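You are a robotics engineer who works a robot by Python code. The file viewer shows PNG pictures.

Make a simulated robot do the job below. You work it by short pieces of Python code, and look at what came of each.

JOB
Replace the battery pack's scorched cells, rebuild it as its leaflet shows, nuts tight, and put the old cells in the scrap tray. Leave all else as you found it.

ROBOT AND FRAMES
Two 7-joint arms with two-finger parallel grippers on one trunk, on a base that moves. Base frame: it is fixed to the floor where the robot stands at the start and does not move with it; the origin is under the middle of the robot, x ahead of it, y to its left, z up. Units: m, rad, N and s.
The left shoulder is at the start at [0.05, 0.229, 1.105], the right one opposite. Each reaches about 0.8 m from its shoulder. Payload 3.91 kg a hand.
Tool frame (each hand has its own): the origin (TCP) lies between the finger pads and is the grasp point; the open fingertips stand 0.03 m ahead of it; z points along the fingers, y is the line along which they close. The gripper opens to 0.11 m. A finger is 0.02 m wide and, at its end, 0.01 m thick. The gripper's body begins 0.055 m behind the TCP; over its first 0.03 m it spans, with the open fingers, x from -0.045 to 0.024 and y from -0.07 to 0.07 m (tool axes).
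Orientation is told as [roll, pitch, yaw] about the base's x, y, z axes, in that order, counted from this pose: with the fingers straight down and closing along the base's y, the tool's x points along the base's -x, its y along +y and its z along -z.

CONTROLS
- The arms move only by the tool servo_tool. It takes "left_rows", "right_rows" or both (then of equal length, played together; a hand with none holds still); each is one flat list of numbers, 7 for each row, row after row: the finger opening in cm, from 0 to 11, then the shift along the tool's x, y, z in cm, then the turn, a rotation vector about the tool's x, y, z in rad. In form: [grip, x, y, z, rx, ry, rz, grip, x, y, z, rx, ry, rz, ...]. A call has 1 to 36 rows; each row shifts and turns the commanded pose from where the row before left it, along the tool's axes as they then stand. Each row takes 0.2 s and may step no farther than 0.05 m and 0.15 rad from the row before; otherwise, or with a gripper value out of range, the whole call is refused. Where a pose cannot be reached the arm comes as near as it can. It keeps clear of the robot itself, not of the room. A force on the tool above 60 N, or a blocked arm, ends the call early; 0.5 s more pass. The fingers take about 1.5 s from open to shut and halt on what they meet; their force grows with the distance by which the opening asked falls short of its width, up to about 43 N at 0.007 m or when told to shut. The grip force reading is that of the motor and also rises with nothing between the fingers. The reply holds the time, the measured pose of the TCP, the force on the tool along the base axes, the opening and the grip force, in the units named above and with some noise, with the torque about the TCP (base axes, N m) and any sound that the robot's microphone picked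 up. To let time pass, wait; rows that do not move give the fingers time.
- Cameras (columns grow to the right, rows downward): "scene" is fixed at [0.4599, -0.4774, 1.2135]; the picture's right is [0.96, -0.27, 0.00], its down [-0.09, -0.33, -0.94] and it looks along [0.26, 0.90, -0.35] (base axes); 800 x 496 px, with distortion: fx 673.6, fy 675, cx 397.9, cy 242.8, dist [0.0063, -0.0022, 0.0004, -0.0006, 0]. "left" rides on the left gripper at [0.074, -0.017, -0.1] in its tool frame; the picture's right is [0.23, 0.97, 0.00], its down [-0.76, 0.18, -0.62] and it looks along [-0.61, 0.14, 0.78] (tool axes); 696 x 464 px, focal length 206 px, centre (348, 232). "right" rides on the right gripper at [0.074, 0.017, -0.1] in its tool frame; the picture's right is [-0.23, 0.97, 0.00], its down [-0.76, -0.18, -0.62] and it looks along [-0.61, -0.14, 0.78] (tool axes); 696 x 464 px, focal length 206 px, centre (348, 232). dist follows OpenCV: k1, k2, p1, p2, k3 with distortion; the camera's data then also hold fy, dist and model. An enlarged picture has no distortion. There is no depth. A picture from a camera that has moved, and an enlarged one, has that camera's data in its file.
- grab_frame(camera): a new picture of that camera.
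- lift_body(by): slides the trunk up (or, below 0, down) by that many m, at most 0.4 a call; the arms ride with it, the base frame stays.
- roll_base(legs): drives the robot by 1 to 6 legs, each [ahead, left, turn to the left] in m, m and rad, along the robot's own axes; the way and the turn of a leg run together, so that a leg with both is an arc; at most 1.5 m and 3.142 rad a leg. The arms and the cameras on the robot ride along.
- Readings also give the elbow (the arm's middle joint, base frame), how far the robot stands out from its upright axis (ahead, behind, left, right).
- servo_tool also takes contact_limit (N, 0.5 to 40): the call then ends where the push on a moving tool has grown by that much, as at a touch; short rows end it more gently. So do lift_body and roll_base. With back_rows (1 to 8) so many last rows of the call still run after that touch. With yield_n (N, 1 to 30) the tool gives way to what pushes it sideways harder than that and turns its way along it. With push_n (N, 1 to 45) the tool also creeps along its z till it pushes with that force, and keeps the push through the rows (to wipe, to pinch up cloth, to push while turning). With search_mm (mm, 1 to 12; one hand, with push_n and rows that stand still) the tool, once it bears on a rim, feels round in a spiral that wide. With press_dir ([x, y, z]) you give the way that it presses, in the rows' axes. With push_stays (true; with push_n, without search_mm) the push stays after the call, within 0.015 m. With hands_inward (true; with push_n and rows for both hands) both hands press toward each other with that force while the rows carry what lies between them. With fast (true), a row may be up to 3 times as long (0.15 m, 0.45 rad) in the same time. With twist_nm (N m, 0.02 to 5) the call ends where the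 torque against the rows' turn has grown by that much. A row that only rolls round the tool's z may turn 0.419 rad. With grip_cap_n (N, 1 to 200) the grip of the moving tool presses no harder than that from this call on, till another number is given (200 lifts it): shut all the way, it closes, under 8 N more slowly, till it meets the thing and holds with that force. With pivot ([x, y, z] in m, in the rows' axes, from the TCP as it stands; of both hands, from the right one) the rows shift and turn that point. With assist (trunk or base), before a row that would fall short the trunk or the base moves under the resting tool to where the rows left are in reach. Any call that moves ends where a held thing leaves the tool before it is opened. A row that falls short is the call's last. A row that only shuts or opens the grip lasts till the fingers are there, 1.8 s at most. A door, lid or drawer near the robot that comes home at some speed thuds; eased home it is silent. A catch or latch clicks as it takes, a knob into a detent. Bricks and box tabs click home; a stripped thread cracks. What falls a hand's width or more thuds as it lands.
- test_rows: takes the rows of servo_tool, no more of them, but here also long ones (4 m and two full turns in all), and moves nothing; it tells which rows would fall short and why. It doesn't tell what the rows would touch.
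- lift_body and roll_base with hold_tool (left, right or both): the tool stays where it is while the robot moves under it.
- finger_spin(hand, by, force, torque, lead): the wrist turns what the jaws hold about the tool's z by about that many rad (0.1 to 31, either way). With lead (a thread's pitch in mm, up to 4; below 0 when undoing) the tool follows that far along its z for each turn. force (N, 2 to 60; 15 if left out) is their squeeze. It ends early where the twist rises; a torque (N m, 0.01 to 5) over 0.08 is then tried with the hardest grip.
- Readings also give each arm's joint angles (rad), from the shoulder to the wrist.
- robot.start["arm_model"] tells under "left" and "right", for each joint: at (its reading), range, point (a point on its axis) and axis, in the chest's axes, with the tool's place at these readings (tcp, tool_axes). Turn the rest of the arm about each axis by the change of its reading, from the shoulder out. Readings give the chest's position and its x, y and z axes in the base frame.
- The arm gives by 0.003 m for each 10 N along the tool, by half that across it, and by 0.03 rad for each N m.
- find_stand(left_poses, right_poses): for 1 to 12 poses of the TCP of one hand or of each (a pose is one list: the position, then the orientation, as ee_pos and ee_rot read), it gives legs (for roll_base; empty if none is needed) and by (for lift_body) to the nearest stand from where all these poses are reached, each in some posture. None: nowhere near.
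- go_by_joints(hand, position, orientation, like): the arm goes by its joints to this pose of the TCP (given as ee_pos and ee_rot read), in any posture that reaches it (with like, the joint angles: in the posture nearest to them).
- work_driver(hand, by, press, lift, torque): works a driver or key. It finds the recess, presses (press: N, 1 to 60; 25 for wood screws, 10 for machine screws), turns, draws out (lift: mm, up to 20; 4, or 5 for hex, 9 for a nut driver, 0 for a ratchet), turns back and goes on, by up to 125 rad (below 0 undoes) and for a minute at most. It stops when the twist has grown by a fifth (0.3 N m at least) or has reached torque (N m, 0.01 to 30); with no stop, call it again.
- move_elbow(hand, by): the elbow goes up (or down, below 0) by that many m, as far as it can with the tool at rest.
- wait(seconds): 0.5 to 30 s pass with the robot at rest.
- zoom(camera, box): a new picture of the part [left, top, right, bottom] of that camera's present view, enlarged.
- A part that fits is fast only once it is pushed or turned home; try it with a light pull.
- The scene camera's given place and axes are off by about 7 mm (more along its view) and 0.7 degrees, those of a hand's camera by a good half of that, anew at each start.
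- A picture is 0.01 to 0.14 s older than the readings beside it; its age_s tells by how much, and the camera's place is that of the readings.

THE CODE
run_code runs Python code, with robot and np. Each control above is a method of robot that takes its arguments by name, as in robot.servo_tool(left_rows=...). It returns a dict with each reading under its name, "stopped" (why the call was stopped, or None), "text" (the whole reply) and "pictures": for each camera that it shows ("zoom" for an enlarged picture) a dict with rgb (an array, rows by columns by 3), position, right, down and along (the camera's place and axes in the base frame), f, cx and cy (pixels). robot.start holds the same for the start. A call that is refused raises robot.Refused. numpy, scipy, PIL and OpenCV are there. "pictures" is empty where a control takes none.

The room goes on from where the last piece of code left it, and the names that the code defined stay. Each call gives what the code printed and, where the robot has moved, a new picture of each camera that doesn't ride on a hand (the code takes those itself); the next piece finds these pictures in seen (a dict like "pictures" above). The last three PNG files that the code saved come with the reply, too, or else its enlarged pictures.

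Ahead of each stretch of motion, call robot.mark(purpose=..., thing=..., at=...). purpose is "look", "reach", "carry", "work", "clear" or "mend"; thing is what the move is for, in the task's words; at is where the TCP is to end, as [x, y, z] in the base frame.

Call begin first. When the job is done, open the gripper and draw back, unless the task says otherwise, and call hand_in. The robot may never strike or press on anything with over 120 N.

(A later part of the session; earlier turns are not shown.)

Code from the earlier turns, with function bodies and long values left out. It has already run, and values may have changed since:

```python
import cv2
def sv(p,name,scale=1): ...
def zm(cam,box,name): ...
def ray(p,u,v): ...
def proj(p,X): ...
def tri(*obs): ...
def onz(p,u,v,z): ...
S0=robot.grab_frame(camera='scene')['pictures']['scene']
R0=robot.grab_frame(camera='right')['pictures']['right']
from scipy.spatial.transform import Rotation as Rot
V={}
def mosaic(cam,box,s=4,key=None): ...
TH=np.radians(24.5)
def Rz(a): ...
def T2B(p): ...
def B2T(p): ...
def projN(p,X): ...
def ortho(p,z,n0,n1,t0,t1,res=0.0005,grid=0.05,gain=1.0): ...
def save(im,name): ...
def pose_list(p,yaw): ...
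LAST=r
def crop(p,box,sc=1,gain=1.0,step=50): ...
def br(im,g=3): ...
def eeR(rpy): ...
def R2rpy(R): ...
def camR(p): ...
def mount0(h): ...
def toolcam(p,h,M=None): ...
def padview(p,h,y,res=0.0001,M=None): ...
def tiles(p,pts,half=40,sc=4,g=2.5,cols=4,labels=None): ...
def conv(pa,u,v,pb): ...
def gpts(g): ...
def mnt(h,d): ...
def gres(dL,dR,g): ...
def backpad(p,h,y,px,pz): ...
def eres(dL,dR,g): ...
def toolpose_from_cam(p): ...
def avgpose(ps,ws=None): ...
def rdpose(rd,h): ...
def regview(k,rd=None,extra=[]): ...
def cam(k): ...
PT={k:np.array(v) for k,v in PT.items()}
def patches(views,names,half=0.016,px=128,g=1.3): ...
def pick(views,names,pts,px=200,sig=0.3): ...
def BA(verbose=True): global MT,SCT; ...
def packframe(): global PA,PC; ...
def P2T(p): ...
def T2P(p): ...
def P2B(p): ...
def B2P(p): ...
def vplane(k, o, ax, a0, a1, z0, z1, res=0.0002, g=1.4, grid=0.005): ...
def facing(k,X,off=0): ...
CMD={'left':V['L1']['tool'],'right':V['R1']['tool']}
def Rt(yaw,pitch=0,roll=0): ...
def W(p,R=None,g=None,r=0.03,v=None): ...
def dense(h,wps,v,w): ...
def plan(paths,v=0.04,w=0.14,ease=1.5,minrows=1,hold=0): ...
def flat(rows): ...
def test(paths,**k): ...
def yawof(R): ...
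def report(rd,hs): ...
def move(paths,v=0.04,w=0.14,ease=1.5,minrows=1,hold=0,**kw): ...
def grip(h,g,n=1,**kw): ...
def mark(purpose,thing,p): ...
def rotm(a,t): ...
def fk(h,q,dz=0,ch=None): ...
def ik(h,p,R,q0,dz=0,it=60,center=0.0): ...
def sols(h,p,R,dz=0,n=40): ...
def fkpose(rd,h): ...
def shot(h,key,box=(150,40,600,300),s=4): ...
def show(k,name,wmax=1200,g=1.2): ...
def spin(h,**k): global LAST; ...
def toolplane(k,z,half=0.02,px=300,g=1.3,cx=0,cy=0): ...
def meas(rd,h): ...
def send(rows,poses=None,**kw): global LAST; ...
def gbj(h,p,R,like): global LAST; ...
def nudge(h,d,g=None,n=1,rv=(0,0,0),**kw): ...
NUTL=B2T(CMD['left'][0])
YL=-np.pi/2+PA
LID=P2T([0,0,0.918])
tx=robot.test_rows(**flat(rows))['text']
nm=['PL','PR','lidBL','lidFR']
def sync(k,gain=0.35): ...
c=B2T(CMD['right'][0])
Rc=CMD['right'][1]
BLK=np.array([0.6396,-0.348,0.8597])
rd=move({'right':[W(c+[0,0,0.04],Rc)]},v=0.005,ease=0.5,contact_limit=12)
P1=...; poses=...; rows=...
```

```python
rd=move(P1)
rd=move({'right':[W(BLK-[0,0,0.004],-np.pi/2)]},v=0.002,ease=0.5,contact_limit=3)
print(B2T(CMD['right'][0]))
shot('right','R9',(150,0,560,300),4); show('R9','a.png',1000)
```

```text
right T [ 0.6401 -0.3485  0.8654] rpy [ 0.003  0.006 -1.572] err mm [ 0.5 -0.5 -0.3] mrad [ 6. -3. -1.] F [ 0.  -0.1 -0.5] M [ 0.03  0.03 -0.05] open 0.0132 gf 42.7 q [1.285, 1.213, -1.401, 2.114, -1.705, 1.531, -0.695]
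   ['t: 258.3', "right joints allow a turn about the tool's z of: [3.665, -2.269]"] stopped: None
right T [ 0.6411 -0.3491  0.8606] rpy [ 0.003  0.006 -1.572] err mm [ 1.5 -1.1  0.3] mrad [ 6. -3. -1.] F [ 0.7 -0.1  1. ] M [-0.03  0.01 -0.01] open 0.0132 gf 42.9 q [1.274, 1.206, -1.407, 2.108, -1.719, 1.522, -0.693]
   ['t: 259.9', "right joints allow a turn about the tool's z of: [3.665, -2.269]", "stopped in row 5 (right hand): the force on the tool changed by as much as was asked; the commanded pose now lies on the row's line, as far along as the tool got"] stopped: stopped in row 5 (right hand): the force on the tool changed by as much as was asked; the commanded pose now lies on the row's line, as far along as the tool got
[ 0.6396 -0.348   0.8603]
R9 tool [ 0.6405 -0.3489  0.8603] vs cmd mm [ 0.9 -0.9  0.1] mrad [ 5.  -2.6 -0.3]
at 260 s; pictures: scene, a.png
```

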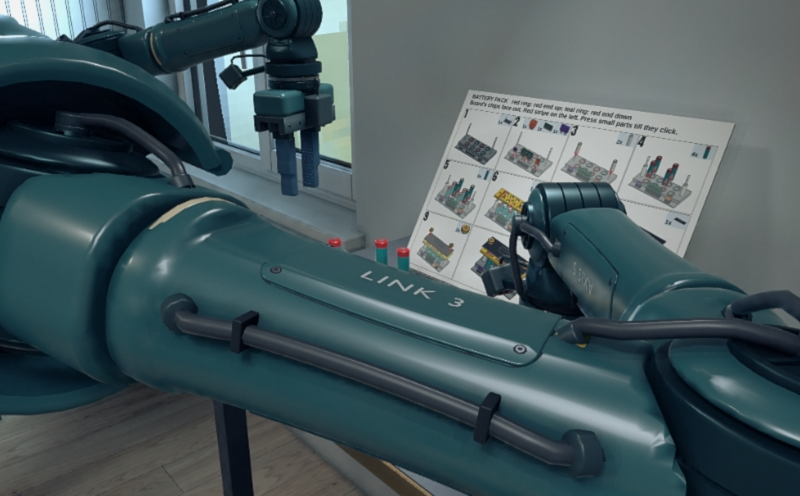

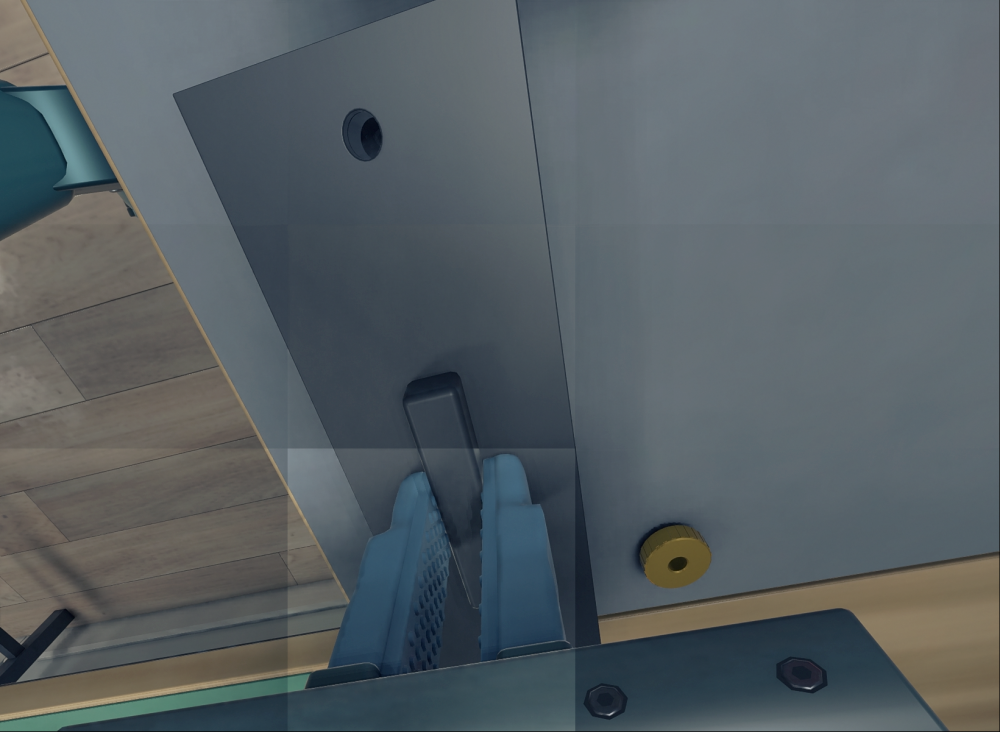

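```python
LIDREST=(CMD['right'][0].copy(),CMD['right'][1].copy()); BLK=B2T(LIDREST[0])
mark('clear','lid',BLK+[0,0,0.08])
rd=grip('right',3.0)
FRM=P2T([0,0,0.8895])
P1={'right':[W(BLK+[0,0,0.04],-np.pi/2,None,0.0),W(BLK+[0.003,0.01,0.105],-np.pi/2,8.4,0.04),W(FRM+[0,-0.01,0.085],YL,None,0.03),W(FRM+[0,0,0.05],YL,v=0.025)]}
rows,poses=plan(P1); tx=robot.test_rows(**flat(rows))['text']; print(tx); print([B2T(p).round(3).tolist() for p,_ in poses['right']])
if 'short' not in tx:
    mark('reach','yellow frame',FRM)
    rd=move(P1)
    shot('right','R10',(130,0,560,300),5); show('R10','a.png')
    mosaic('scene',[330,265,520,445],6,'S2')
```

```text
right T [ 0.641  -0.349   0.8606] rpy [ 0.003  0.004 -1.572] err mm [ 1.4 -1.   0.3] mrad [ 4. -3. -1.] F [ 0.6  0.2 -0.7] M [ 0.   -0.02  0.04] open 0.0298 gf 0.1 q [1.274, 1.206, -1.407, 2.108, -1.719, 1.522, -0.693]
   ['t: 260.4', "right joints allow a turn about the tool's z of: [3.665, -2.269]"] stopped: None
every row is in reach
[[0.64, -0.348, 0.874], [0.64, -0.347, 0.91], [0.643, -0.338, 0.948], [0.651, -0.305, 0.967], [0.66, -0.267, 0.969], [0.669, -0.228, 0.971], [0.679, -0.19, 0.973], [0.687, -0.155, 0.968], [0.688, -0.144, 0.947], [0.688, -0.142, 0.94]]
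right T [ 0.6884 -0.1423  0.9396] rpy [ 0.001  0.002 -1.635] err mm [ 0.4 -0.2  0.1] mrad [ 2. -1.  4.] F [ 0.2 -0.3  0.5] M [ 0.04 -0.01 -0.02] open 0.0843 gf 0.1 q [1.466, 0.513, -1.368, 1.848, -1.62, 1.74, -0.202]
   ['t: 262.9', "right joints allow a turn about the tool's z of: [3.142, -2.793]"] stopped: None
R10 tool [ 0.6883 -0.1428  0.939 ] vs cmd mm [ 0.3 -0.7 -0.5] mrad [ 1.3 -1.3  3.3]
at 263 s; pictures: scene, a.png
```

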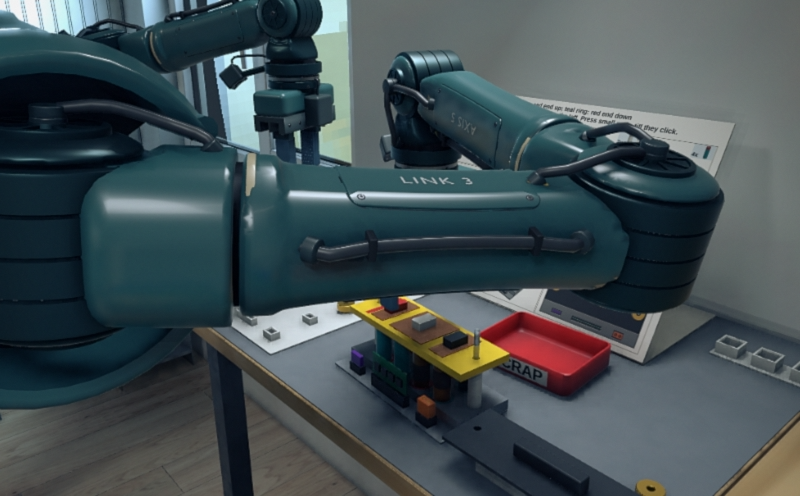

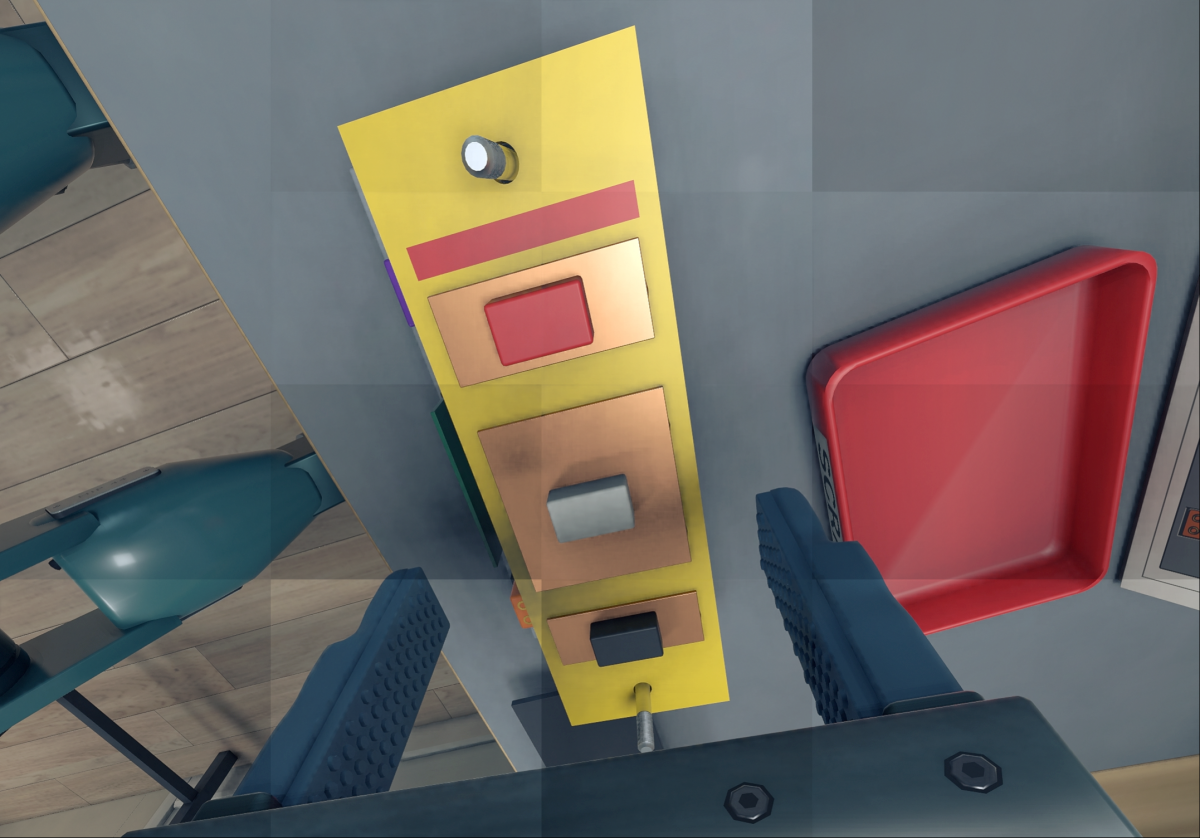

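```python
def portho(k,z,w0,w1,u0,u1,res=0.0002,g=1.3,grid=0.01):
    # top view in the pack's frame: up = back, left = left
    q=cam(k); U,Wd=np.meshgrid(np.arange(u1,u0,-res),np.arange(w1,w0,-res))
    X=(np.stack([Wd,U,np.full_like(U,z)],-1)@Rz(PA).T+PC)@Rz(TH).T
    uv=projN(q,X).astype(np.float32)
    im=cv2.remap(q['rgb'],uv[...,0]-.5,uv[...,1]-.5,cv2.INTER_CUBIC); im=(255*(im/255.)**(1/g)).astype(np.uint8)
    if grid:
        for w in np.arange(np.ceil(w0/grid)*grid,w1,grid):
            y=int(round((w1-w)/res))
            if y<im.shape[0]: im[y,::6]=(0,255,255); cv2.putText(im,f'{w*1e3:.0f}',(1,y+4),0,0.35,(0,255,0),1)
        for u in np.arange(np.ceil(u0/grid)*grid,u1,grid):
            x=int(round((u1-u)/res))
            if x<im.shape[1]: im[::6,x]=(0,255,255); cv2.putText(im,f'{u*1e3:.0f}',(x-8,10),0,0.35,(0,255,0),1)
    return im
save(np.vstack([portho('R10',0.8675,-0.045,0.045,-0.11,0.11),portho('S2',0.8675,-0.045,0.045,-0.11,0.11)]),'a.png')
save(vplane('S2',P2T([-0.026,0,0]),Rz(PA)@np.array([0,-1,0]),-0.11,0.11,0.85,0.905,0.0002),'b.png')
```

```text
at 263 s; pictures: a.png, b.png
```

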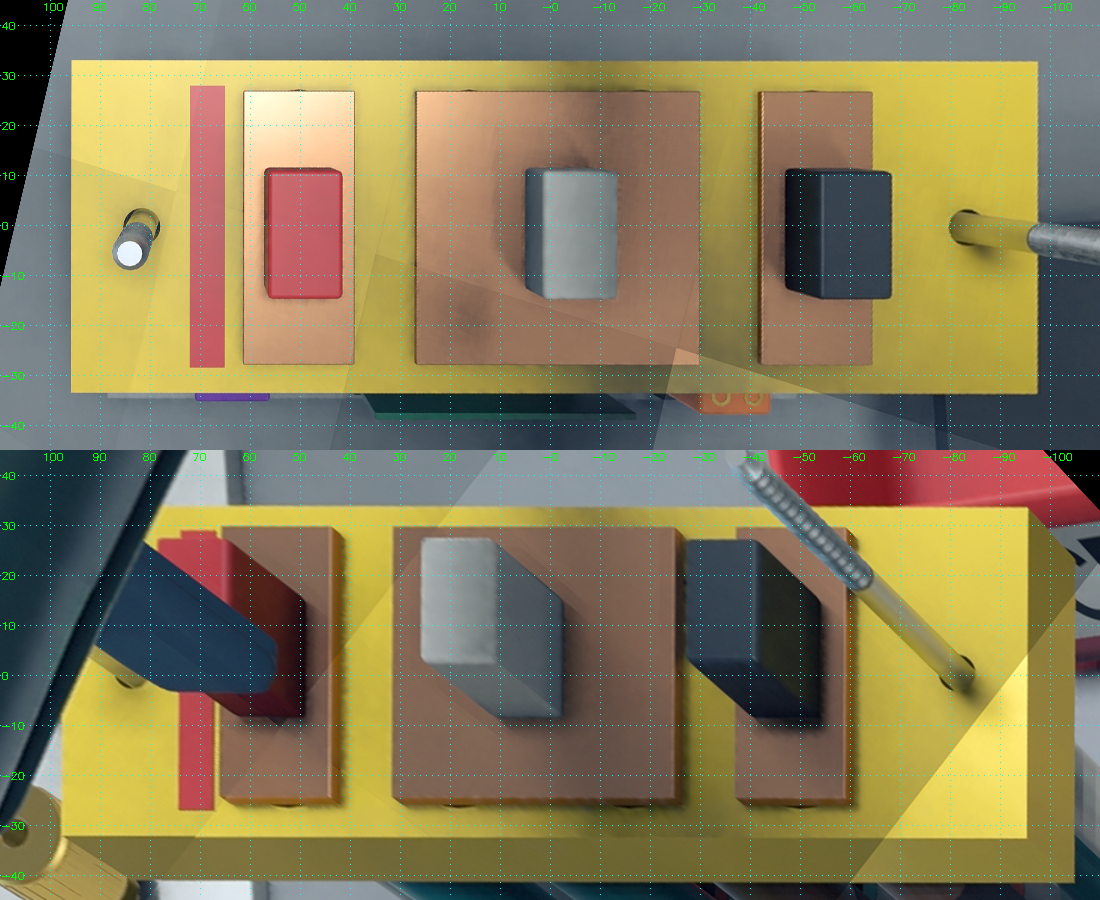

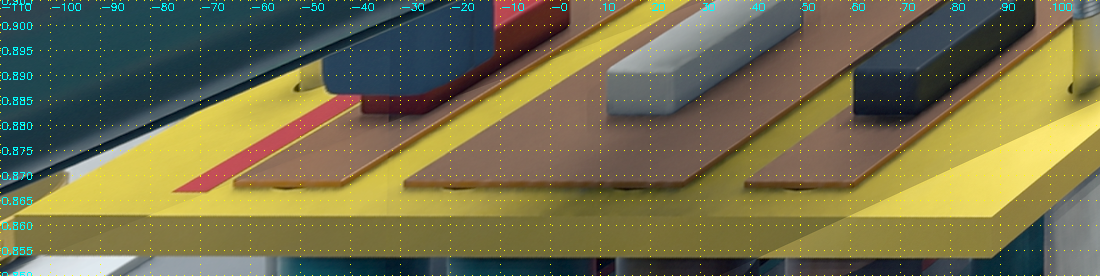

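```python
sync('R10')
FRM=P2T([0,-0.0002,0.8914])
rd=move({'right':[W(FRM,YL,7.8)]},v=0.018)
rd=grip('right',0.0)
shot('right','R11',(150,0,520,300),5)
FRMGRASP=V['R11']['tool']; FRMCMD=(CMD['right'][0].copy(),CMD['right'][1].copy())
sync('R11',0.5)
c=B2T(CMD['right'][0]); Rc=CMD['right'][1]
mark('carry','yellow frame',c+[0,0,0.045])
rd=move({'right':[W(c+[0,0,0.045],Rc)]},v=0.005,ease=0.5,contact_limit=10)
sv(robot.zoom(camera='scene',box=[320,265,530,445])['pictures']['zoom'],'a.png')
```

```text
right T [ 0.6871 -0.1429  0.8911] rpy [ 0.001  0.003 -1.635] err mm [-0.9 -0.6 -0.3] mrad [ 3. -1.  4.] F [ 0.4 -0.2  0.5] M [-0.02  0.01  0.04] open 0.0782 gf 0.0 q [1.386, 0.522, -1.424, 1.85, -1.712, 1.663, -0.215]
   ['t: 264.4', "right joints allow a turn about the tool's z of: [3.316, -2.793]"] stopped: None
right T [ 0.6869 -0.1428  0.891 ] rpy [ 0.001  0.003 -1.635] err mm [-1.1 -0.6 -0.4] mrad [ 3. -1.  4.] F [-0.3  0.  -0.7] M [-0.02 -0.    0.02] open 0.0657 gf 42.7 q [1.386, 0.522, -1.424, 1.85, -1.712, 1.663, -0.215]
   ['t: 265.4', "right joints allow a turn about the tool's z of: [3.316, -2.793]"] stopped: None
R11 tool [ 0.6876 -0.1425  0.8909] vs cmd mm [-0.4 -0.2 -0.5] mrad [ 2.2 -2.   3.9]
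right T [ 0.6877 -0.1422  0.9372] rpy [ 0.001  0.003 -1.635] err mm [-0.1  0.2  1. ] mrad [ 2. -0.  2.] F [-0.4 -0.  -1.1] M [-0.01  0.04  0.02] open 0.0657 gf 42.3 q [1.494, 0.517, -1.395, 1.847, -1.599, 1.721, -0.202]
   ['t: 267.9', "right joints allow a turn about the tool's z of: [3.142, -2.793]"] stopped: None
at 268 s; pictures: scene, a.png
```

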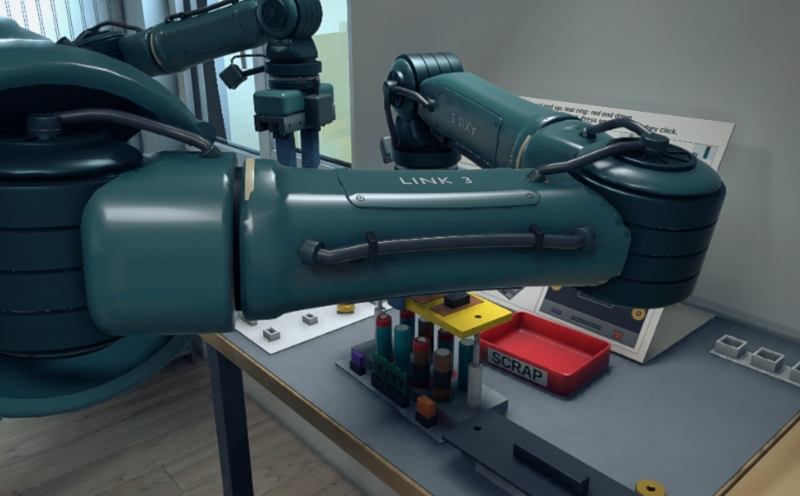

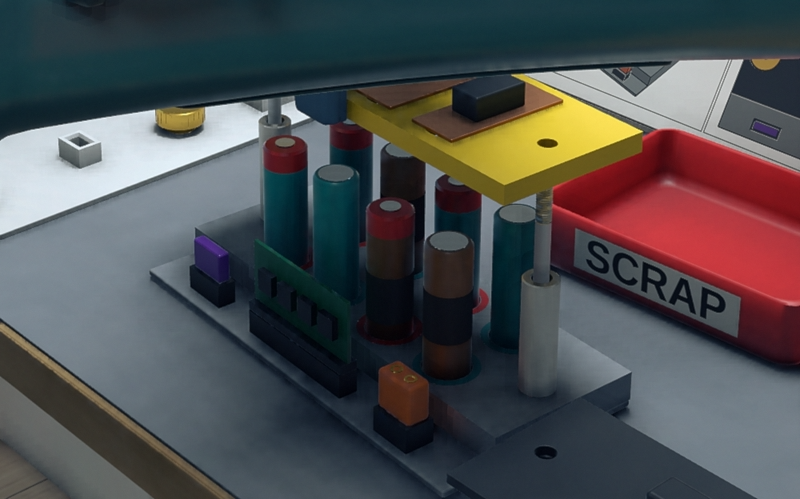

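```python
c=B2T(CMD['right'][0]); FREST=np.array([0.815,-0.345,0.8312])
P1={'right':[W(c+[0,0,0.02],Rc,None,0.015),W([0.80,-0.34,0.95],-0.1,None,0.04),W(FREST+[0,0,0.05],0.0,None,0.01),W(FREST+[0,0,0.008],0.0,v=0.025)]}
rows,poses=plan(P1); tx=robot.test_rows(**flat(rows))['text']; print(tx); print([B2T(p).round(3).tolist()+[round(yawof(R_),2)] for p,R_ in poses['right']])
if 'short' not in tx:
    mark('carry','yellow frame',FREST)
    rd=move(P1)
    rd=move({'right':[W(FREST-[0,0,0.003],0.0)]},v=0.002,ease=0.5,contact_limit=3)
    print(B2T(CMD['right'][0]))
    shot('right','R12',(150,0,520,300),5); show('R12','a.png',900)
```

```text
every row is in reach
[[0.688, -0.143, 0.949, np.float64(-1.63)], [0.697, -0.159, 0.956, np.float64(-1.51)], [0.707, -0.177, 0.955, np.float64(-1.37)], [0.717, -0.194, 0.955, np.float64(-1.23)], [0.727, -0.212, 0.954, np.float64(-1.09)], [0.738, -0.23, 0.953, np.float64(-0.96)], [0.748, -0.248, 0.953, np.float64(-0.82)], [0.758, -0.266, 0.952, np.float64(-0.68)], [0.768, -0.283, 0.952, np.float64(-0.54)], [0.778, -0.301, 0.951, np.float64(-0.4)], [0.788, -0.319, 0.949, np.float64(-0.26)], [0.8, -0.335, 0.938, np.float64(-0.13)], [0.81, -0.343, 0.903, np.float64(-0.03)], [0.815, -0.345, 0.87, np.float64(0.0)], [0.815, -0.345, 0.847, np.float64(0.0)], [0.815, -0.345, 0.839, np.float64(0.0)]]
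right T [ 0.8143 -0.3442  0.838 ] rpy [-0.001  0.002 -0.005] err mm [-0.7  0.8 -1.2] mrad [-1.  2. -5.] F [ 0.8  0.2 -1.5] M [0.02 0.02 0.01] open 0.0657 gf 42.5 q [1.344, 0.738, -1.429, 1.302, -1.73, 1.518, -2.599]
   ['t: 271.4', "right joints allow a turn about the tool's z of: [5.585, -0.349]"] stopped: None
right T [ 0.8156 -0.3443  0.8301] rpy [-0.     0.002 -0.005] err mm [0.6 0.7 0.5] mrad [ 0.  2. -5.] F [-0.5  0.1  0.5] M [ 0.08 -0.    0.  ] open 0.0657 gf 43.0 q [1.33, 0.735, -1.433, 1.293, -1.735, 1.501, -2.604]
   ['t: 273.7', "right joints allow a turn about the tool's z of: [5.585, -0.349]", "stopped in row 7 (right hand): the force on the tool changed by as much as was asked; the commanded pose now lies on the row's line, as far along as the tool got"] stopped: stopped in row 7 (right hand): the force on the tool changed by as much as was asked; the commanded pose now lies on the row's line, as far along as the tool got
[ 0.815  -0.345   0.8296]
R12 tool [ 0.8146 -0.3449  0.8293] vs cmd mm [-0.4  0.1 -0.3] mrad [-0.2  2.1 -4.2]
at 274 s; pictures: scene, a.png
```

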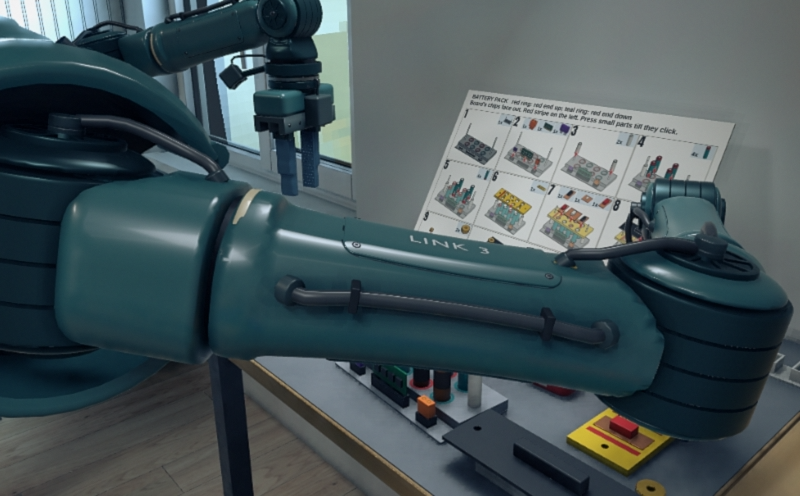

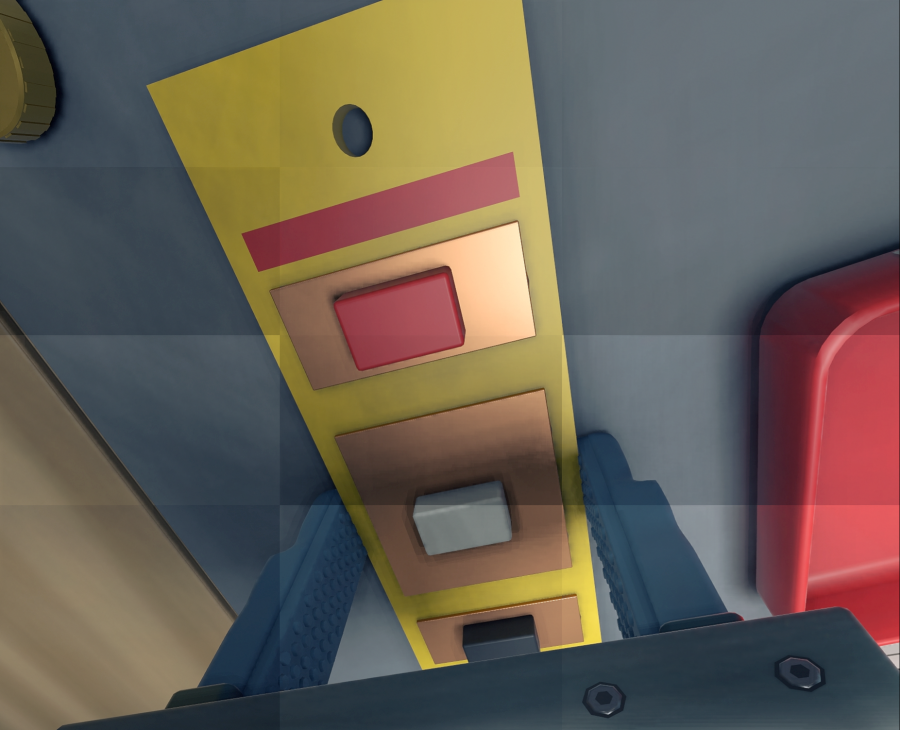

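```python
FREST=B2T(CMD['right'][0]); FRESTCMD=(CMD['right'][0].copy(),CMD['right'][1].copy())
ims=[ortho(cam(k),0.8245,0.76,0.90,-0.28,-0.10,0.0004,grid=0.02,gain=1.2) for k in ['R10','R1','R2','S0']]
save(np.vstack([np.hstack(ims[:2]),np.hstack(ims[2:])]),'a.png')
mosaic('scene',[130,0,330,200],4,'SG'); show('SG','b.png',800,1.5)
```

```text
at 274 s; pictures: a.png, b.png
```

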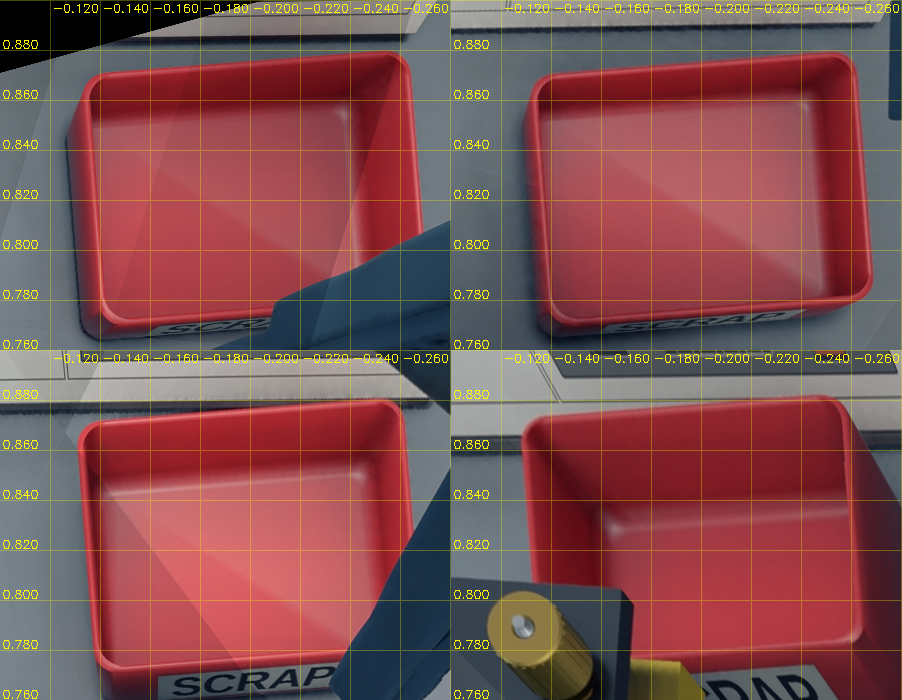

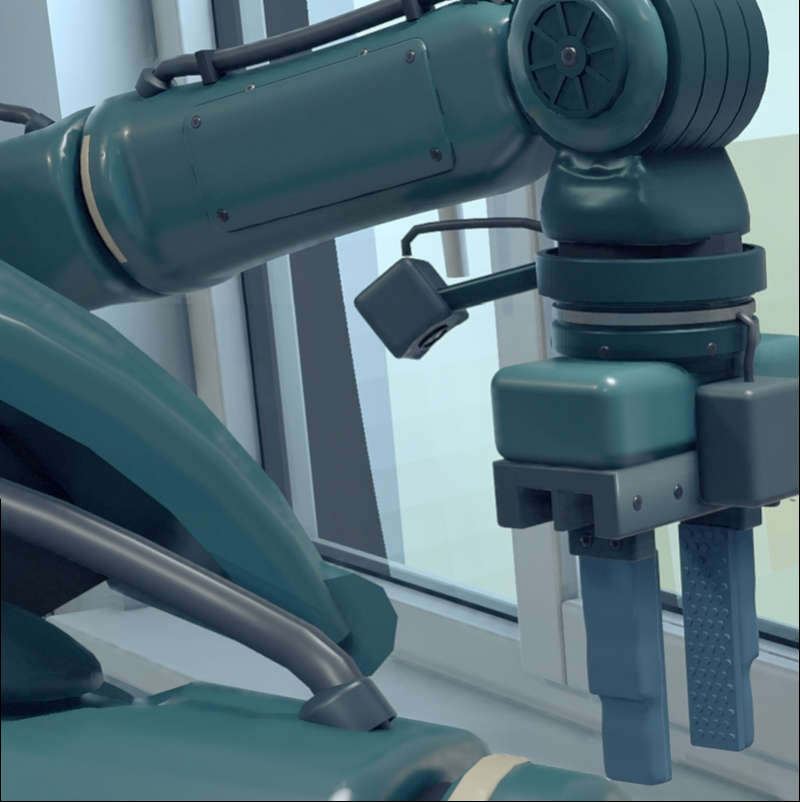

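```python
def boxpts(x,y,z,d=0.004):
    a=[np.linspace(lo,hi,max(2,int((hi-lo)/d)+1)) for lo,hi in (x,y,z)]
    P=np.stack(np.meshgrid(*a,indexing='ij'),-1).reshape(-1,3)
    m=np.zeros(len(P),bool)
    for i,(lo,hi) in enumerate((x,y,z)): m|=np.isclose(P[:,i],lo)|np.isclose(P[:,i],hi)
    return P[m]
def cylpts(a,b,r,n=16,d=0.004):
    a=np.array(a,float);b=np.array(b,float);L=np.linalg.norm(b-a);e=(b-a)/L;u=np.cross(e,[0.3,0.9,0.1]);u/=np.linalg.norm(u);v=np.cross(e,u)
    return np.array([a+e*s+r*(np.cos(t)*u+np.sin(t)*v) for s in np.linspace(0,L,int(L/d)+2) for t in np.linspace(0,2*np.pi,n,endpoint=False)])
def handpts(h,op):
    o=op/200; s=-1 if h=='left' else 1; P={}
    P['finger']=np.vstack([boxpts((-.01,.01),sorted((sg*o,sg*(o+t))),z,0.003) for sg in (1,-1) for t,z in ((0.0102,(0.008,0.0305)),(0.0145,(-0.045,0.008)))]+[boxpts((-.014,.014),sorted((sg*(o-.002),sg*(o+.02))),(-.06,-.043)) for sg in (1,-1)])
    P['body']=np.vstack([boxpts((-.025,.025),(-.07,.07),(-.11,-.055),0.008),boxpts((-.046,0),(-.03,.03),(-.11,-.055),0.008),cylpts((0,0,-.11),(0,0,-.23),0.048,d=0.01)])
    P['cam']=boxpts((0.066,0.112),sorted((s*0.0,s*0.045)),(-0.135,-0.092),0.008)
    return P
def sd_cyl(P,c,r,z0,z1):
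    d=np.stack([np.hypot(P[:,0]-c[0],P[:,1]-c[1])-r,np.abs(P[:,2]-(z0+z1)/2)-(z1-z0)/2],1); return np.minimum(d.max(1),0)+np.linalg.norm(np.maximum(d,0),axis=1)
def sd_box(P,c,hs,a=0):
    d=np.abs((P-c)@Rz(a))-hs; return np.minimum(d.max(1),0)+np.linalg.norm(np.maximum(d,0),axis=1)
SOCK={f'{r_}{i+1}':np.array([w,0.051-0.034*i,0]) for r_,w in (('F',-0.017),('B',0.017)) for i in range(4)}
OB={}
for k,v in SOCK.items(): OB[k]=(lambda P,c=P2T(v):sd_cyl(P,c,0.009,0.802,0.867))
for k in ['PL','PR']: OB[k]=(lambda P,c=PT[k].copy():np.minimum(sd_cyl(P,c,0.003,0.8,0.9),sd_cyl(P,c,0.007,0.8,0.86)))
for k in ['cA','cB','cC']: OB[k]=(lambda P,c=PT[k].copy():sd_cyl(P,c,0.009,0.802,0.867))
OB['table']=lambda P:sd_box(P,np.array([0.85,-0.3,0.75]),np.array([0.28,0.55,0.05]))
OB['base']=lambda P:sd_box(P,P2T([0,0,0.8]),np.array([0.033,0.096,0.013]),PA)
OB['board']=lambda P:sd_box(P,P2T([-0.043,0.0,0.82]),np.array([0.005,0.07,0.02]),PA)
OB['lid']=lambda P:np.minimum(sd_box(P,np.array([0.64,-0.348,0.82]),np.array([0.033,0.096,0.007])),sd_box(P,np.array([0.64,-0.348,0.83]),np.array([0.007,0.035,0.012])))
OB['frame']=lambda P:np.minimum(sd_box(P,np.array([0.815,-0.345,0.8]),np.array([0.096,0.033,0.01])),sd_box(P,np.array([0.815,-0.345,0.81]),np.array([0.058,0.012,0.012])))
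TRC=np.array([0.8225,-0.2,0.8145]); TRA=np.radians(4.3)
OB['tray']=lambda P:np.maximum(sd_box(P,TRC,np.array([0.049,0.0645,0.015]),TRA),-sd_box(P,TRC+[0,0,0.02],np.array([0.044,0.0595,0.0325]),TRA))
# leaflet: plane leaning back
lf=[tri((cam('S0'),*conv(S0,u,v,V['S0'])),(cam('R1'),*conv(R0,a/1.5,b/1.5,V['R1'])))[0] for (u,v),(a,b) in [((645,362),(414,334)),((470,90),(919,579))]]
print([B2T(x) for x in lf])
l0,l1=[B2T(x) for x in lf]; lsl=np.array([l1[0]-l0[0],l1[2]-l0[2]]); lsl/=np.linalg.norm(lsl)
def sd_leaf(P):
    a=(P[:,0]-l0[0])*lsl[0]+(P[:,2]-l0[2])*lsl[1]; b=-(P[:,0]-l0[0])*lsl[1]+(P[:,2]-l0[2])*lsl[0]
    return sd_box(np.stack([a,P[:,1],b],1),np.array([0.16,-0.06,-0.05]),np.array([0.16,0.23,0.05]))
OB['leaflet']=sd_leaf
def clear(h,poses,op,held=None,skip=(),skiph=(),thr=0.015,sub=3,start=None):
    HP=handpts(h,op)
    if held is not None: HP['held']=held
    ps=[start or CMD[h]]+list(poses); best={}
    for i,(a,b) in enumerate(zip(ps[:-1],ps[1:])):
        rv=Rot.from_matrix(a[1].T@b[1]).as_rotvec()
        for u in np.linspace(0,1,sub+1)[1:]:
            p=B2T(a[0]+u*(b[0]-a[0])); R_=Rz(TH).T@a[1]@Rot.from_rotvec(u*rv).as_matrix()
            for pn,P in HP.items():
                X=P@R_.T+p
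                for on,f in OB.items():
                    if on in skip or (pn=='held' and on in skiph): continue
                    d=f(X).min()
                    if d<thr and d<best.get((pn,on),(9,))[0]: best[(pn,on)]=(d,i)
    print('  clear',h,{f'{a}-{b}':(round(float(d)*1e3,1),i) for (a,b),(d,i) in best.items()})
AL=np.radians(30); GT=np.array([0,0,0.020])
Rg=Rt(PA,-AL); print('tool z',B2T(Rg[:,2]))
cdir=Rg.T@np.array([0,0,-1.]); HELD=cylpts(GT-0.011*cdir,GT+0.054*cdir,0.009)
BE=np.radians(52); Rr=Rt(-np.pi/2+TRA,BE); print('rel z',B2T(Rr[:,2]),'cell',B2T(Rr@cdir))
q=np.array(LAST['right_joint angles'])
for k in ['F4','F3','B2']:
    G=P2T(SOCK[k]+[0,0,0.856]); p=G-B2T(Rg@GT)
    print(k,p,ik('right',T2B(p),Rg,q,0,70,0.3)); clear('right',[(T2B(p),Rg)],2.3,skip=[k],start=(T2B(p+[0,0,0.04]),Rg))
```

```text
[array([ 0.9042, -0.2861,  0.803 ]), array([1.0503, 0.1382, 1.0628])]
tool z [ 0.4988 -0.034  -0.866 ]
rel z [-0.0591  0.7858 -0.6157] cell [-0.0742  0.9875 -0.1392]
F4 [ 0.6576 -0.1911  0.8733] (array([ 1.5893,  0.7229, -1.8611,  2.3383, -2.2811,  1.4452, -1.3702]), np.float64(2.384058321317177e-07), np.float64(0.17495412579066505), array([ 0.5557, -0.478 ,  1.1036]))
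  clear right {'finger-F3': (1.0, 0), 'finger-PR': (2.9, 0), 'finger-B3': (14.6, 0), 'finger-B4': (14.1, 0)}
F3 [ 0.6599 -0.1572  0.8733] (array([ 1.6422,  0.574 , -1.9008,  2.2799, -2.2351,  1.4411, -1.2748]), np.float64(1.8720135724016672e-07), np.float64(0.23333483301177305), array([ 0.5816, -0.4402,  1.1176]))
  clear right {'finger-F2': (1.0, 0), 'finger-F4': (1.0, 0), 'finger-B2': (14.6, 0), 'finger-B3': (14.1, 0), 'finger-B4': (14.6, 0)}
B2 [ 0.6961 -0.1256  0.8733] (array([ 1.6357,  0.4618, -1.8707,  2.1047, -2.1871,  1.4049, -1.3318]), np.float64(9.781834265090208e-08), np.float64(0.4085667627858913), array([ 0.5977, -0.409 ,  1.1175]))
  clear right {'finger-B1': (1.0, 0), 'finger-B3': (1.0, 0), 'finger-F1': (8.1, 0), 'finger-F3': (8.1, 0), 'finger-F2': (9.9, 0)}
at 274 s; pictures: none, as the robot has not moved
```

```python
def sideview(p,h,x,y0,y1,z0=-0.05,z1=0.04,res=0.00012,g=2.2):
    q=toolcam(p,h); Y,Z=np.meshgrid(np.arange(y0,y1,res),np.arange(z0,z1,res))
    uv=projN(q,np.stack([np.full_like(Y,x),Y,Z],-1)).astype(np.float32)
    im=br(cv2.remap(p['rgb'],uv[...,0]-.5,uv[...,1]-.5,cv2.INTER_CUBIC),g)
    for y in np.arange(np.ceil(y0/0.005)*0.005,y1,0.005):
        i=int(round((y-y0)/res)); 
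        if i<im.shape[1]: im[::6,i]=(255,255,0); cv2.putText(im,f'{y*1e3:.0f}',(i-8,10),0,0.35,(255,0,0),1)
    for z in np.arange(np.ceil(z0/0.01)*0.01,z1,0.01):
        i=int(round((z-z0)/res))
        if i<im.shape[0]: im[i,::6]=(255,255,0); cv2.putText(im,f'{z*1e3:.0f}',(1,i+4),0,0.35,(255,0,0),1)
    return im
save(sideview(V['R5'],'right',0.0097,-0.04,0.04),'a.png')
```

```text
at 274 s; pictures: a.png
```

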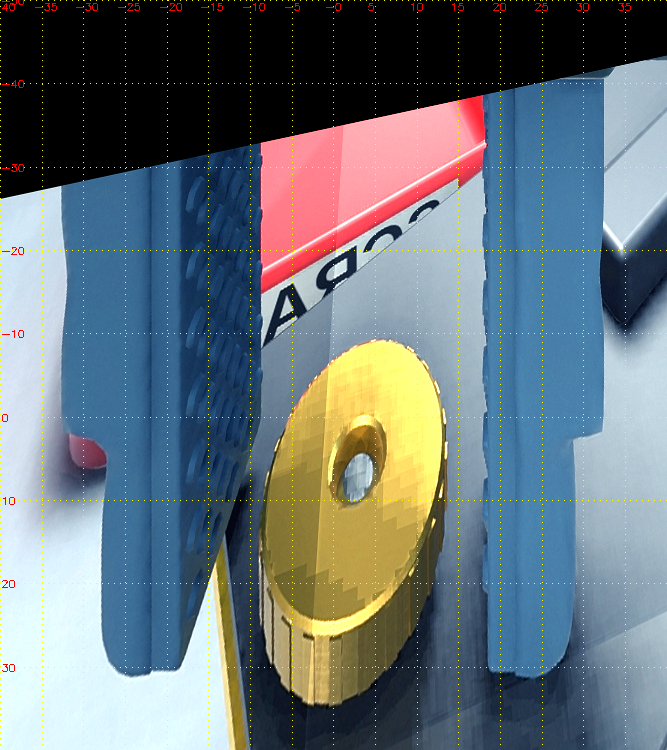

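```python
def handpts(h,op):
    o=op/200; s=-1 if h=='left' else 1; P={}
    P['finger']=np.vstack([boxpts((-.01,.01),sorted((sg*o,sg*(o+t))),z,0.003) for sg in (1,-1) for t,z in ((0.0105,(0.002,0.0305)),(0.0145,(-0.041,0.002)))]+[boxpts((-.014,.014),sorted((sg*(o-.002),sg*(o+.02))),(-.06,-.041)) for sg in (1,-1)])
    P['body']=np.vstack([boxpts((-.025,.025),(-.07,.07),(-.11,-.055),0.008),boxpts((-.046,0),(-.03,.03),(-.11,-.055),0.008),cylpts((0,0,-.11),(0,0,-.23),0.048,d=0.01)])
    P['cam']=boxpts((0.066,0.112),sorted((s*0.0,s*0.045)),(-0.135,-0.092),0.008)
    return P
def check(P1,op=None,held={},**k):
    pk={a:k.pop(a) for a in ('v','w','ease') if a in k}
    rows,poses=plan(P1,**pk); tx=robot.test_rows(**flat(rows))['text']; print(len(next(iter(rows.values()))),'rows;',tx)
    for h in poses: clear(h,poses[h],op if op is not None else max(rows[h][-1][0],1.7),held.get(h),**k)
    return 'short' not in tx
def cellgrasp(k): return P2T(SOCK[k]+[0,0,0.856])-B2T(Rg@GT)
pg=cellgrasp('F4')
P1={'right':[W(FREST+[0,0,0.035],0.0,7.8,0.0),W(FREST+[-0.01,0.005,0.11],0.0,2.3,0.05),W(pg+[0,0,0.085],Rg,None,0.035),W(pg+[0,0,0.035],Rg,v=0.025)]}
if check(P1,skip=['table']):
    mark('clear','yellow frame',FREST+[0,0,0.06])
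    rd=grip('right',7.8)
    mark('reach','scorched cell',pg)
    rd=move(P1)
    shot('right','R13',(200,60,520,300),5); show('R13','a.png',1000)
    mosaic('scene',[330,265,520,445],6,'S3')
    save(np.vstack([portho('R13',0.867,-0.04,0.04,-0.1,0.1),portho('S3',0.867,-0.04,0.04,-0.1,0.1)]),'b.png')
```

```text
11 rows; every row is in reach
  clear right {'finger-frame': (-6.6, 0), 'finger-PR': (6.7, 9), 'finger-F3': (10.5, 10), 'finger-F4': (10.3, 10)}
right T [ 0.8157 -0.3444  0.8301] rpy [-0.     0.002 -0.005] err mm [0.7 0.6 0.5] mrad [ 0.  2. -5.] F [0.2 0.5 0.9] M [-0.02  0.02  0.01] open 0.0777 gf 0.2 q [1.33, 0.735, -1.433, 1.293, -1.735, 1.501, -2.604]
   ['t: 274.2', "right joints allow a turn about the tool's z of: [5.585, -0.349]"] stopped: None
right T [ 0.6582 -0.1918  0.9093] rpy [-0.001 -0.524 -0.072] err mm [ 0.6 -0.7  1. ] mrad [-1. -0. -4.] F [-0.4  0.5 -0.9] M [0.04 0.   0.  ] open 0.0232 gf 0.1 q [1.384, 0.754, -1.489, 2.363, -2.222, 1.667, -1.532]
   ['t: 276.9', "right joints allow a turn about the tool's z of: [4.887, -1.92]"] stopped: None
R13 tool [ 0.6574 -0.1915  0.9089] vs cmd mm [-0.2 -0.4  0.6] mrad [-0.5  1.  -3.6]
at 277 s; pictures: scene, a.png, b.png
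```

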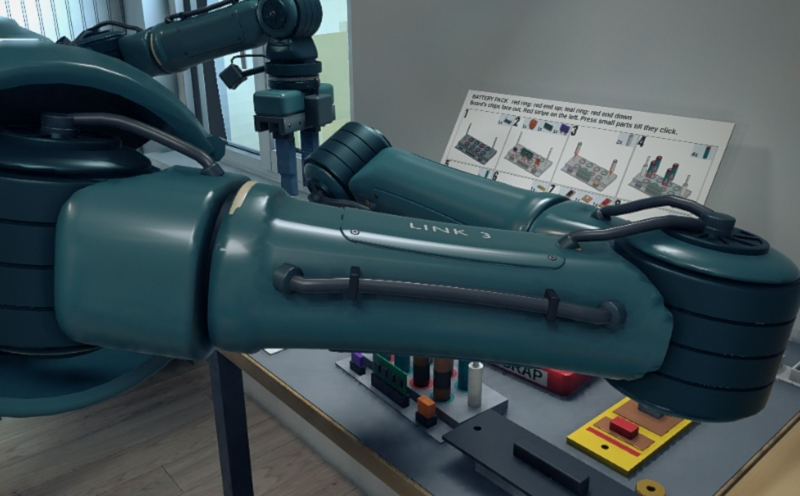

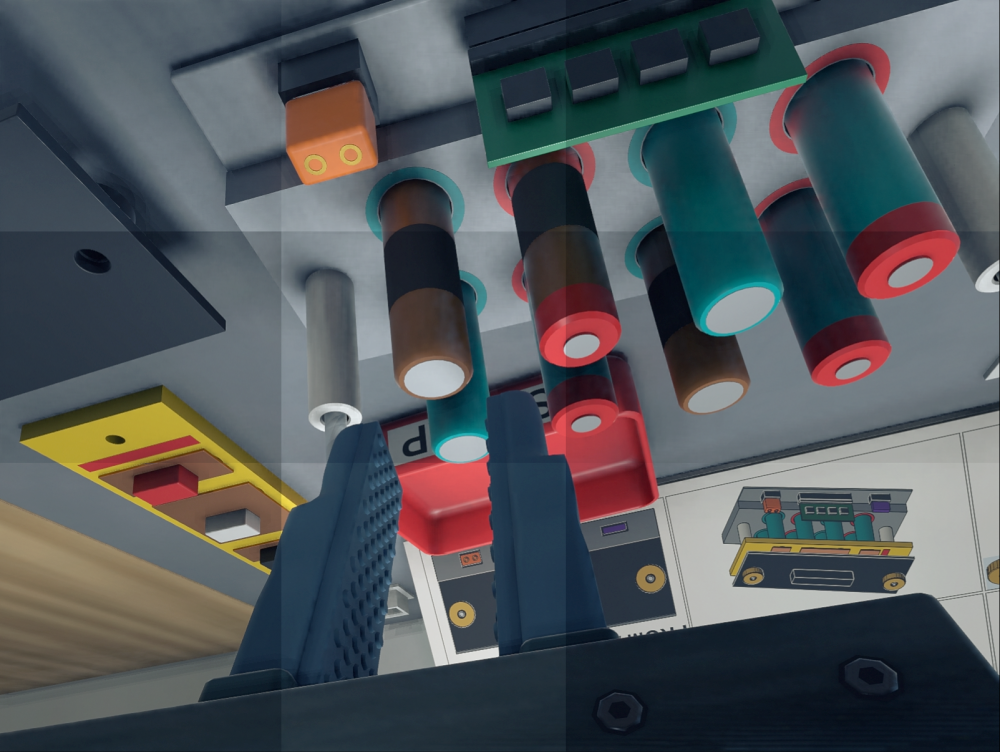

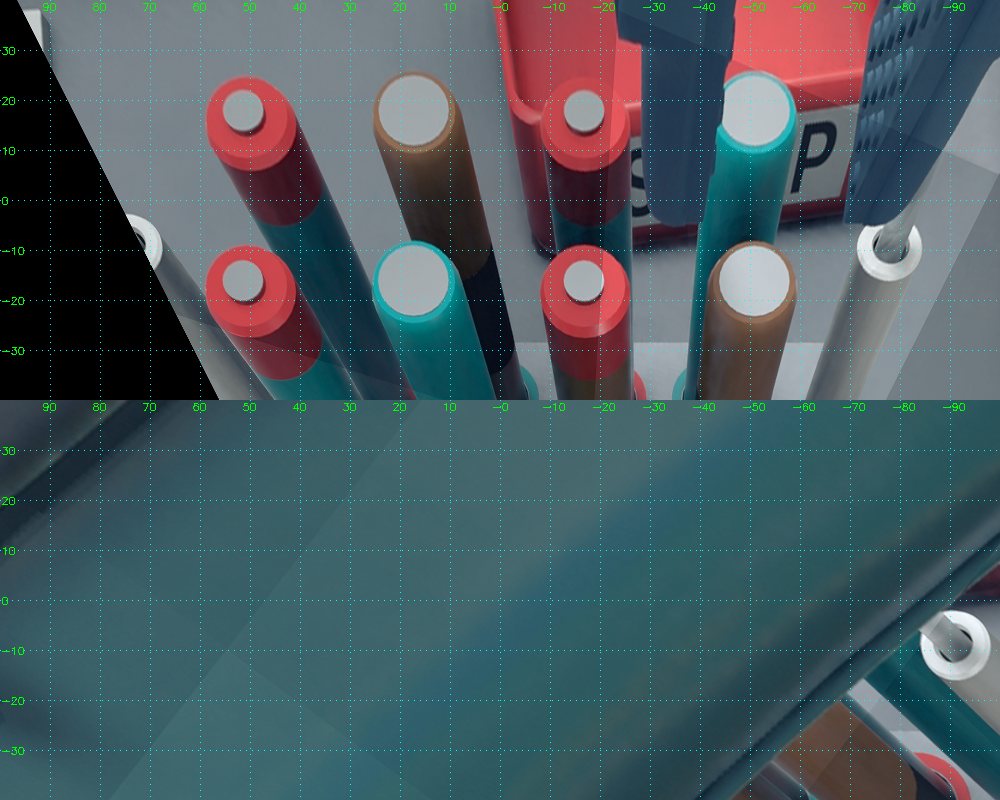

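```python
sync('R13',0.4)
def relpose(lane,far=0.051,dz=0.0):
    d=B2T(Rr@cdir); F=np.array([TRC[0],TRC[1],0.8125+dz])+Rz(TRA)@np.array([lane,far,0]); return F-0.054*d-B2T(Rr@GT)
def mixR(Ra,Rb,u): return Ra@Rot.from_rotvec(u*Rot.from_matrix(Ra.T@Rb).as_rotvec()).as_matrix()
def carry_scrap(pg,pr):
    return {'right':[W(pg+[0,0,0.085],Rg,None,0.02),W([pr[0]-0.01,pr[1]-0.005,0.945],mixR(Rg,Rr,0.85),None,0.04),W(pr+[0,0,0.04],Rr,None,0.015),W(pr,Rr,v=0.02)]}
pr=relpose(0.017); print(pr)
keep=CMD['right']; CMD['right']=(T2B(pg+[0,0,0.02]),Rg)
rows,poses=plan(carry_scrap(pg,pr)); print(len(poses['right'])); clear('right',poses['right'],1.8,HELD,skip=['F4'])
clear('right',[(T2B(pr+[0,0,0.04]),Rr)],2.4,start=(T2B(pr),Rr))
q=np.array(LAST['right_joint angles'])
for p_,R_ in poses['right'][::3]+[poses['right'][-1]]:
    q,e,mg,el=ik('right',p_,R_,q,0,30,0.1); print(q.round(2),round(e,4),round(mg,2),el.round(2))
CMD['right']=keep
```

```text
[ 0.8408 -0.2169  0.8323]
19
  clear right {'finger-F3': (5.6, 0), 'finger-PR': (9.0, 1), 'held-base': (13.3, 0), 'held-board': (12.1, 0), 'held-B4': (14.7, 5), 'held-tray': (1.7, 18), 'finger-tray': (3.5, 17), 'finger-table': (5.7, 18), 'held-table': (3.7, 18), 'body-leaflet': (11.8, 18)}
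  clear right {'finger-tray': (4.5, 0)}
[ 1.45  0.75 -1.59  2.36 -2.23  1.61 -1.49] 0.0 0.15 [ 0.55 -0.48  1.08]
[ 1.58  0.79 -1.48  2.19 -1.87  1.55 -1.5 ] 0.0 0.32 [ 0.54 -0.49  1.11]
[ 1.55  0.79 -1.44  1.91 -1.61  1.44 -1.5 ] 0.0 0.57 [ 0.54 -0.49  1.1 ]
[ 1.5   0.76 -1.4   1.6  -1.36  1.39 -1.5 ] 0.0 0.62 [ 0.55 -0.49  1.09]
[ 1.43  0.69 -1.37  1.28 -1.13  1.38 -1.49] 0.0 0.63 [ 0.56 -0.47  1.07]
[ 1.27  0.61 -1.33  1.01 -0.93  1.31 -1.48] 0.0 0.7 [ 0.56 -0.45  1.03]
[ 1.19  0.56 -1.33  0.91 -0.91  1.28 -1.57] 0.0 0.73 [ 0.57 -0.44  1.01]
[ 1.19  0.57 -1.34  0.91 -0.91  1.28 -1.57] 0.0 0.73 [ 0.57 -0.44  1.01]
at 277 s; pictures: none, as the robot has not moved
```

```python
TRC=np.array([0.823,-0.198,0.8145])
rd=move({'right':[W(pg,Rg)]},v=0.012)
rd=grip('right',0.0)
mark('work','scorched cell',pg+[0,0,0.016])
rd=move({'right':[W(pg+[0,0,0.016],Rg)]},v=0.004,ease=0.5,contact_limit=25)
shot('right','R14',(250,60,450,260),5); show('R14','a.png',800)
```

```text
right T [ 0.6581 -0.1909  0.8757] rpy [-0.002 -0.522 -0.073] err mm [0.5 0.2 2.4] mrad [-2.  2. -6.] F [-0.2  0.4 -0.2] M [0.   0.01 0.02] open 0.0232 gf 0.1 q [1.316, 0.752, -1.555, 2.34, -2.335, 1.616, -1.522]
   ['t: 278.3', "right joints allow a turn about the tool's z of: [5.061, -2.094]"] stopped: None
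right T [ 0.6581 -0.1908  0.8757] rpy [-0.001 -0.522 -0.073] err mm [0.5 0.3 2.4] mrad [-1.  2. -5.] F [ 0.5 -0.   0.5] M [ 0.01 -0.04 -0.03] open 0.0166 gf 42.5 q [1.316, 0.754, -1.555, 2.34, -2.335, 1.616, -1.522]
   ['t: 278.8', "right joints allow a turn about the tool's z of: [5.061, -2.094]"] stopped: None
right T [ 0.659  -0.1906  0.8899] rpy [-0.002 -0.524 -0.071] err mm [1.4 0.5 0.6] mrad [-2. -0. -4.] F [ 0.7  0.  -0.7] M [-0.   -0.01 -0.02] open 0.0166 gf 43.3 q [1.347, 0.752, -1.525, 2.351, -2.283, 1.641, -1.527]
   ['t: 280.3', "right joints allow a turn about the tool's z of: [4.887, -2.094]"] stopped: None
R14 tool [ 0.6578 -0.1908  0.8899] vs cmd mm [0.2 0.4 0.6] mrad [-1.2  1.7 -2.6]
at 280 s; pictures: scene, a.png
```

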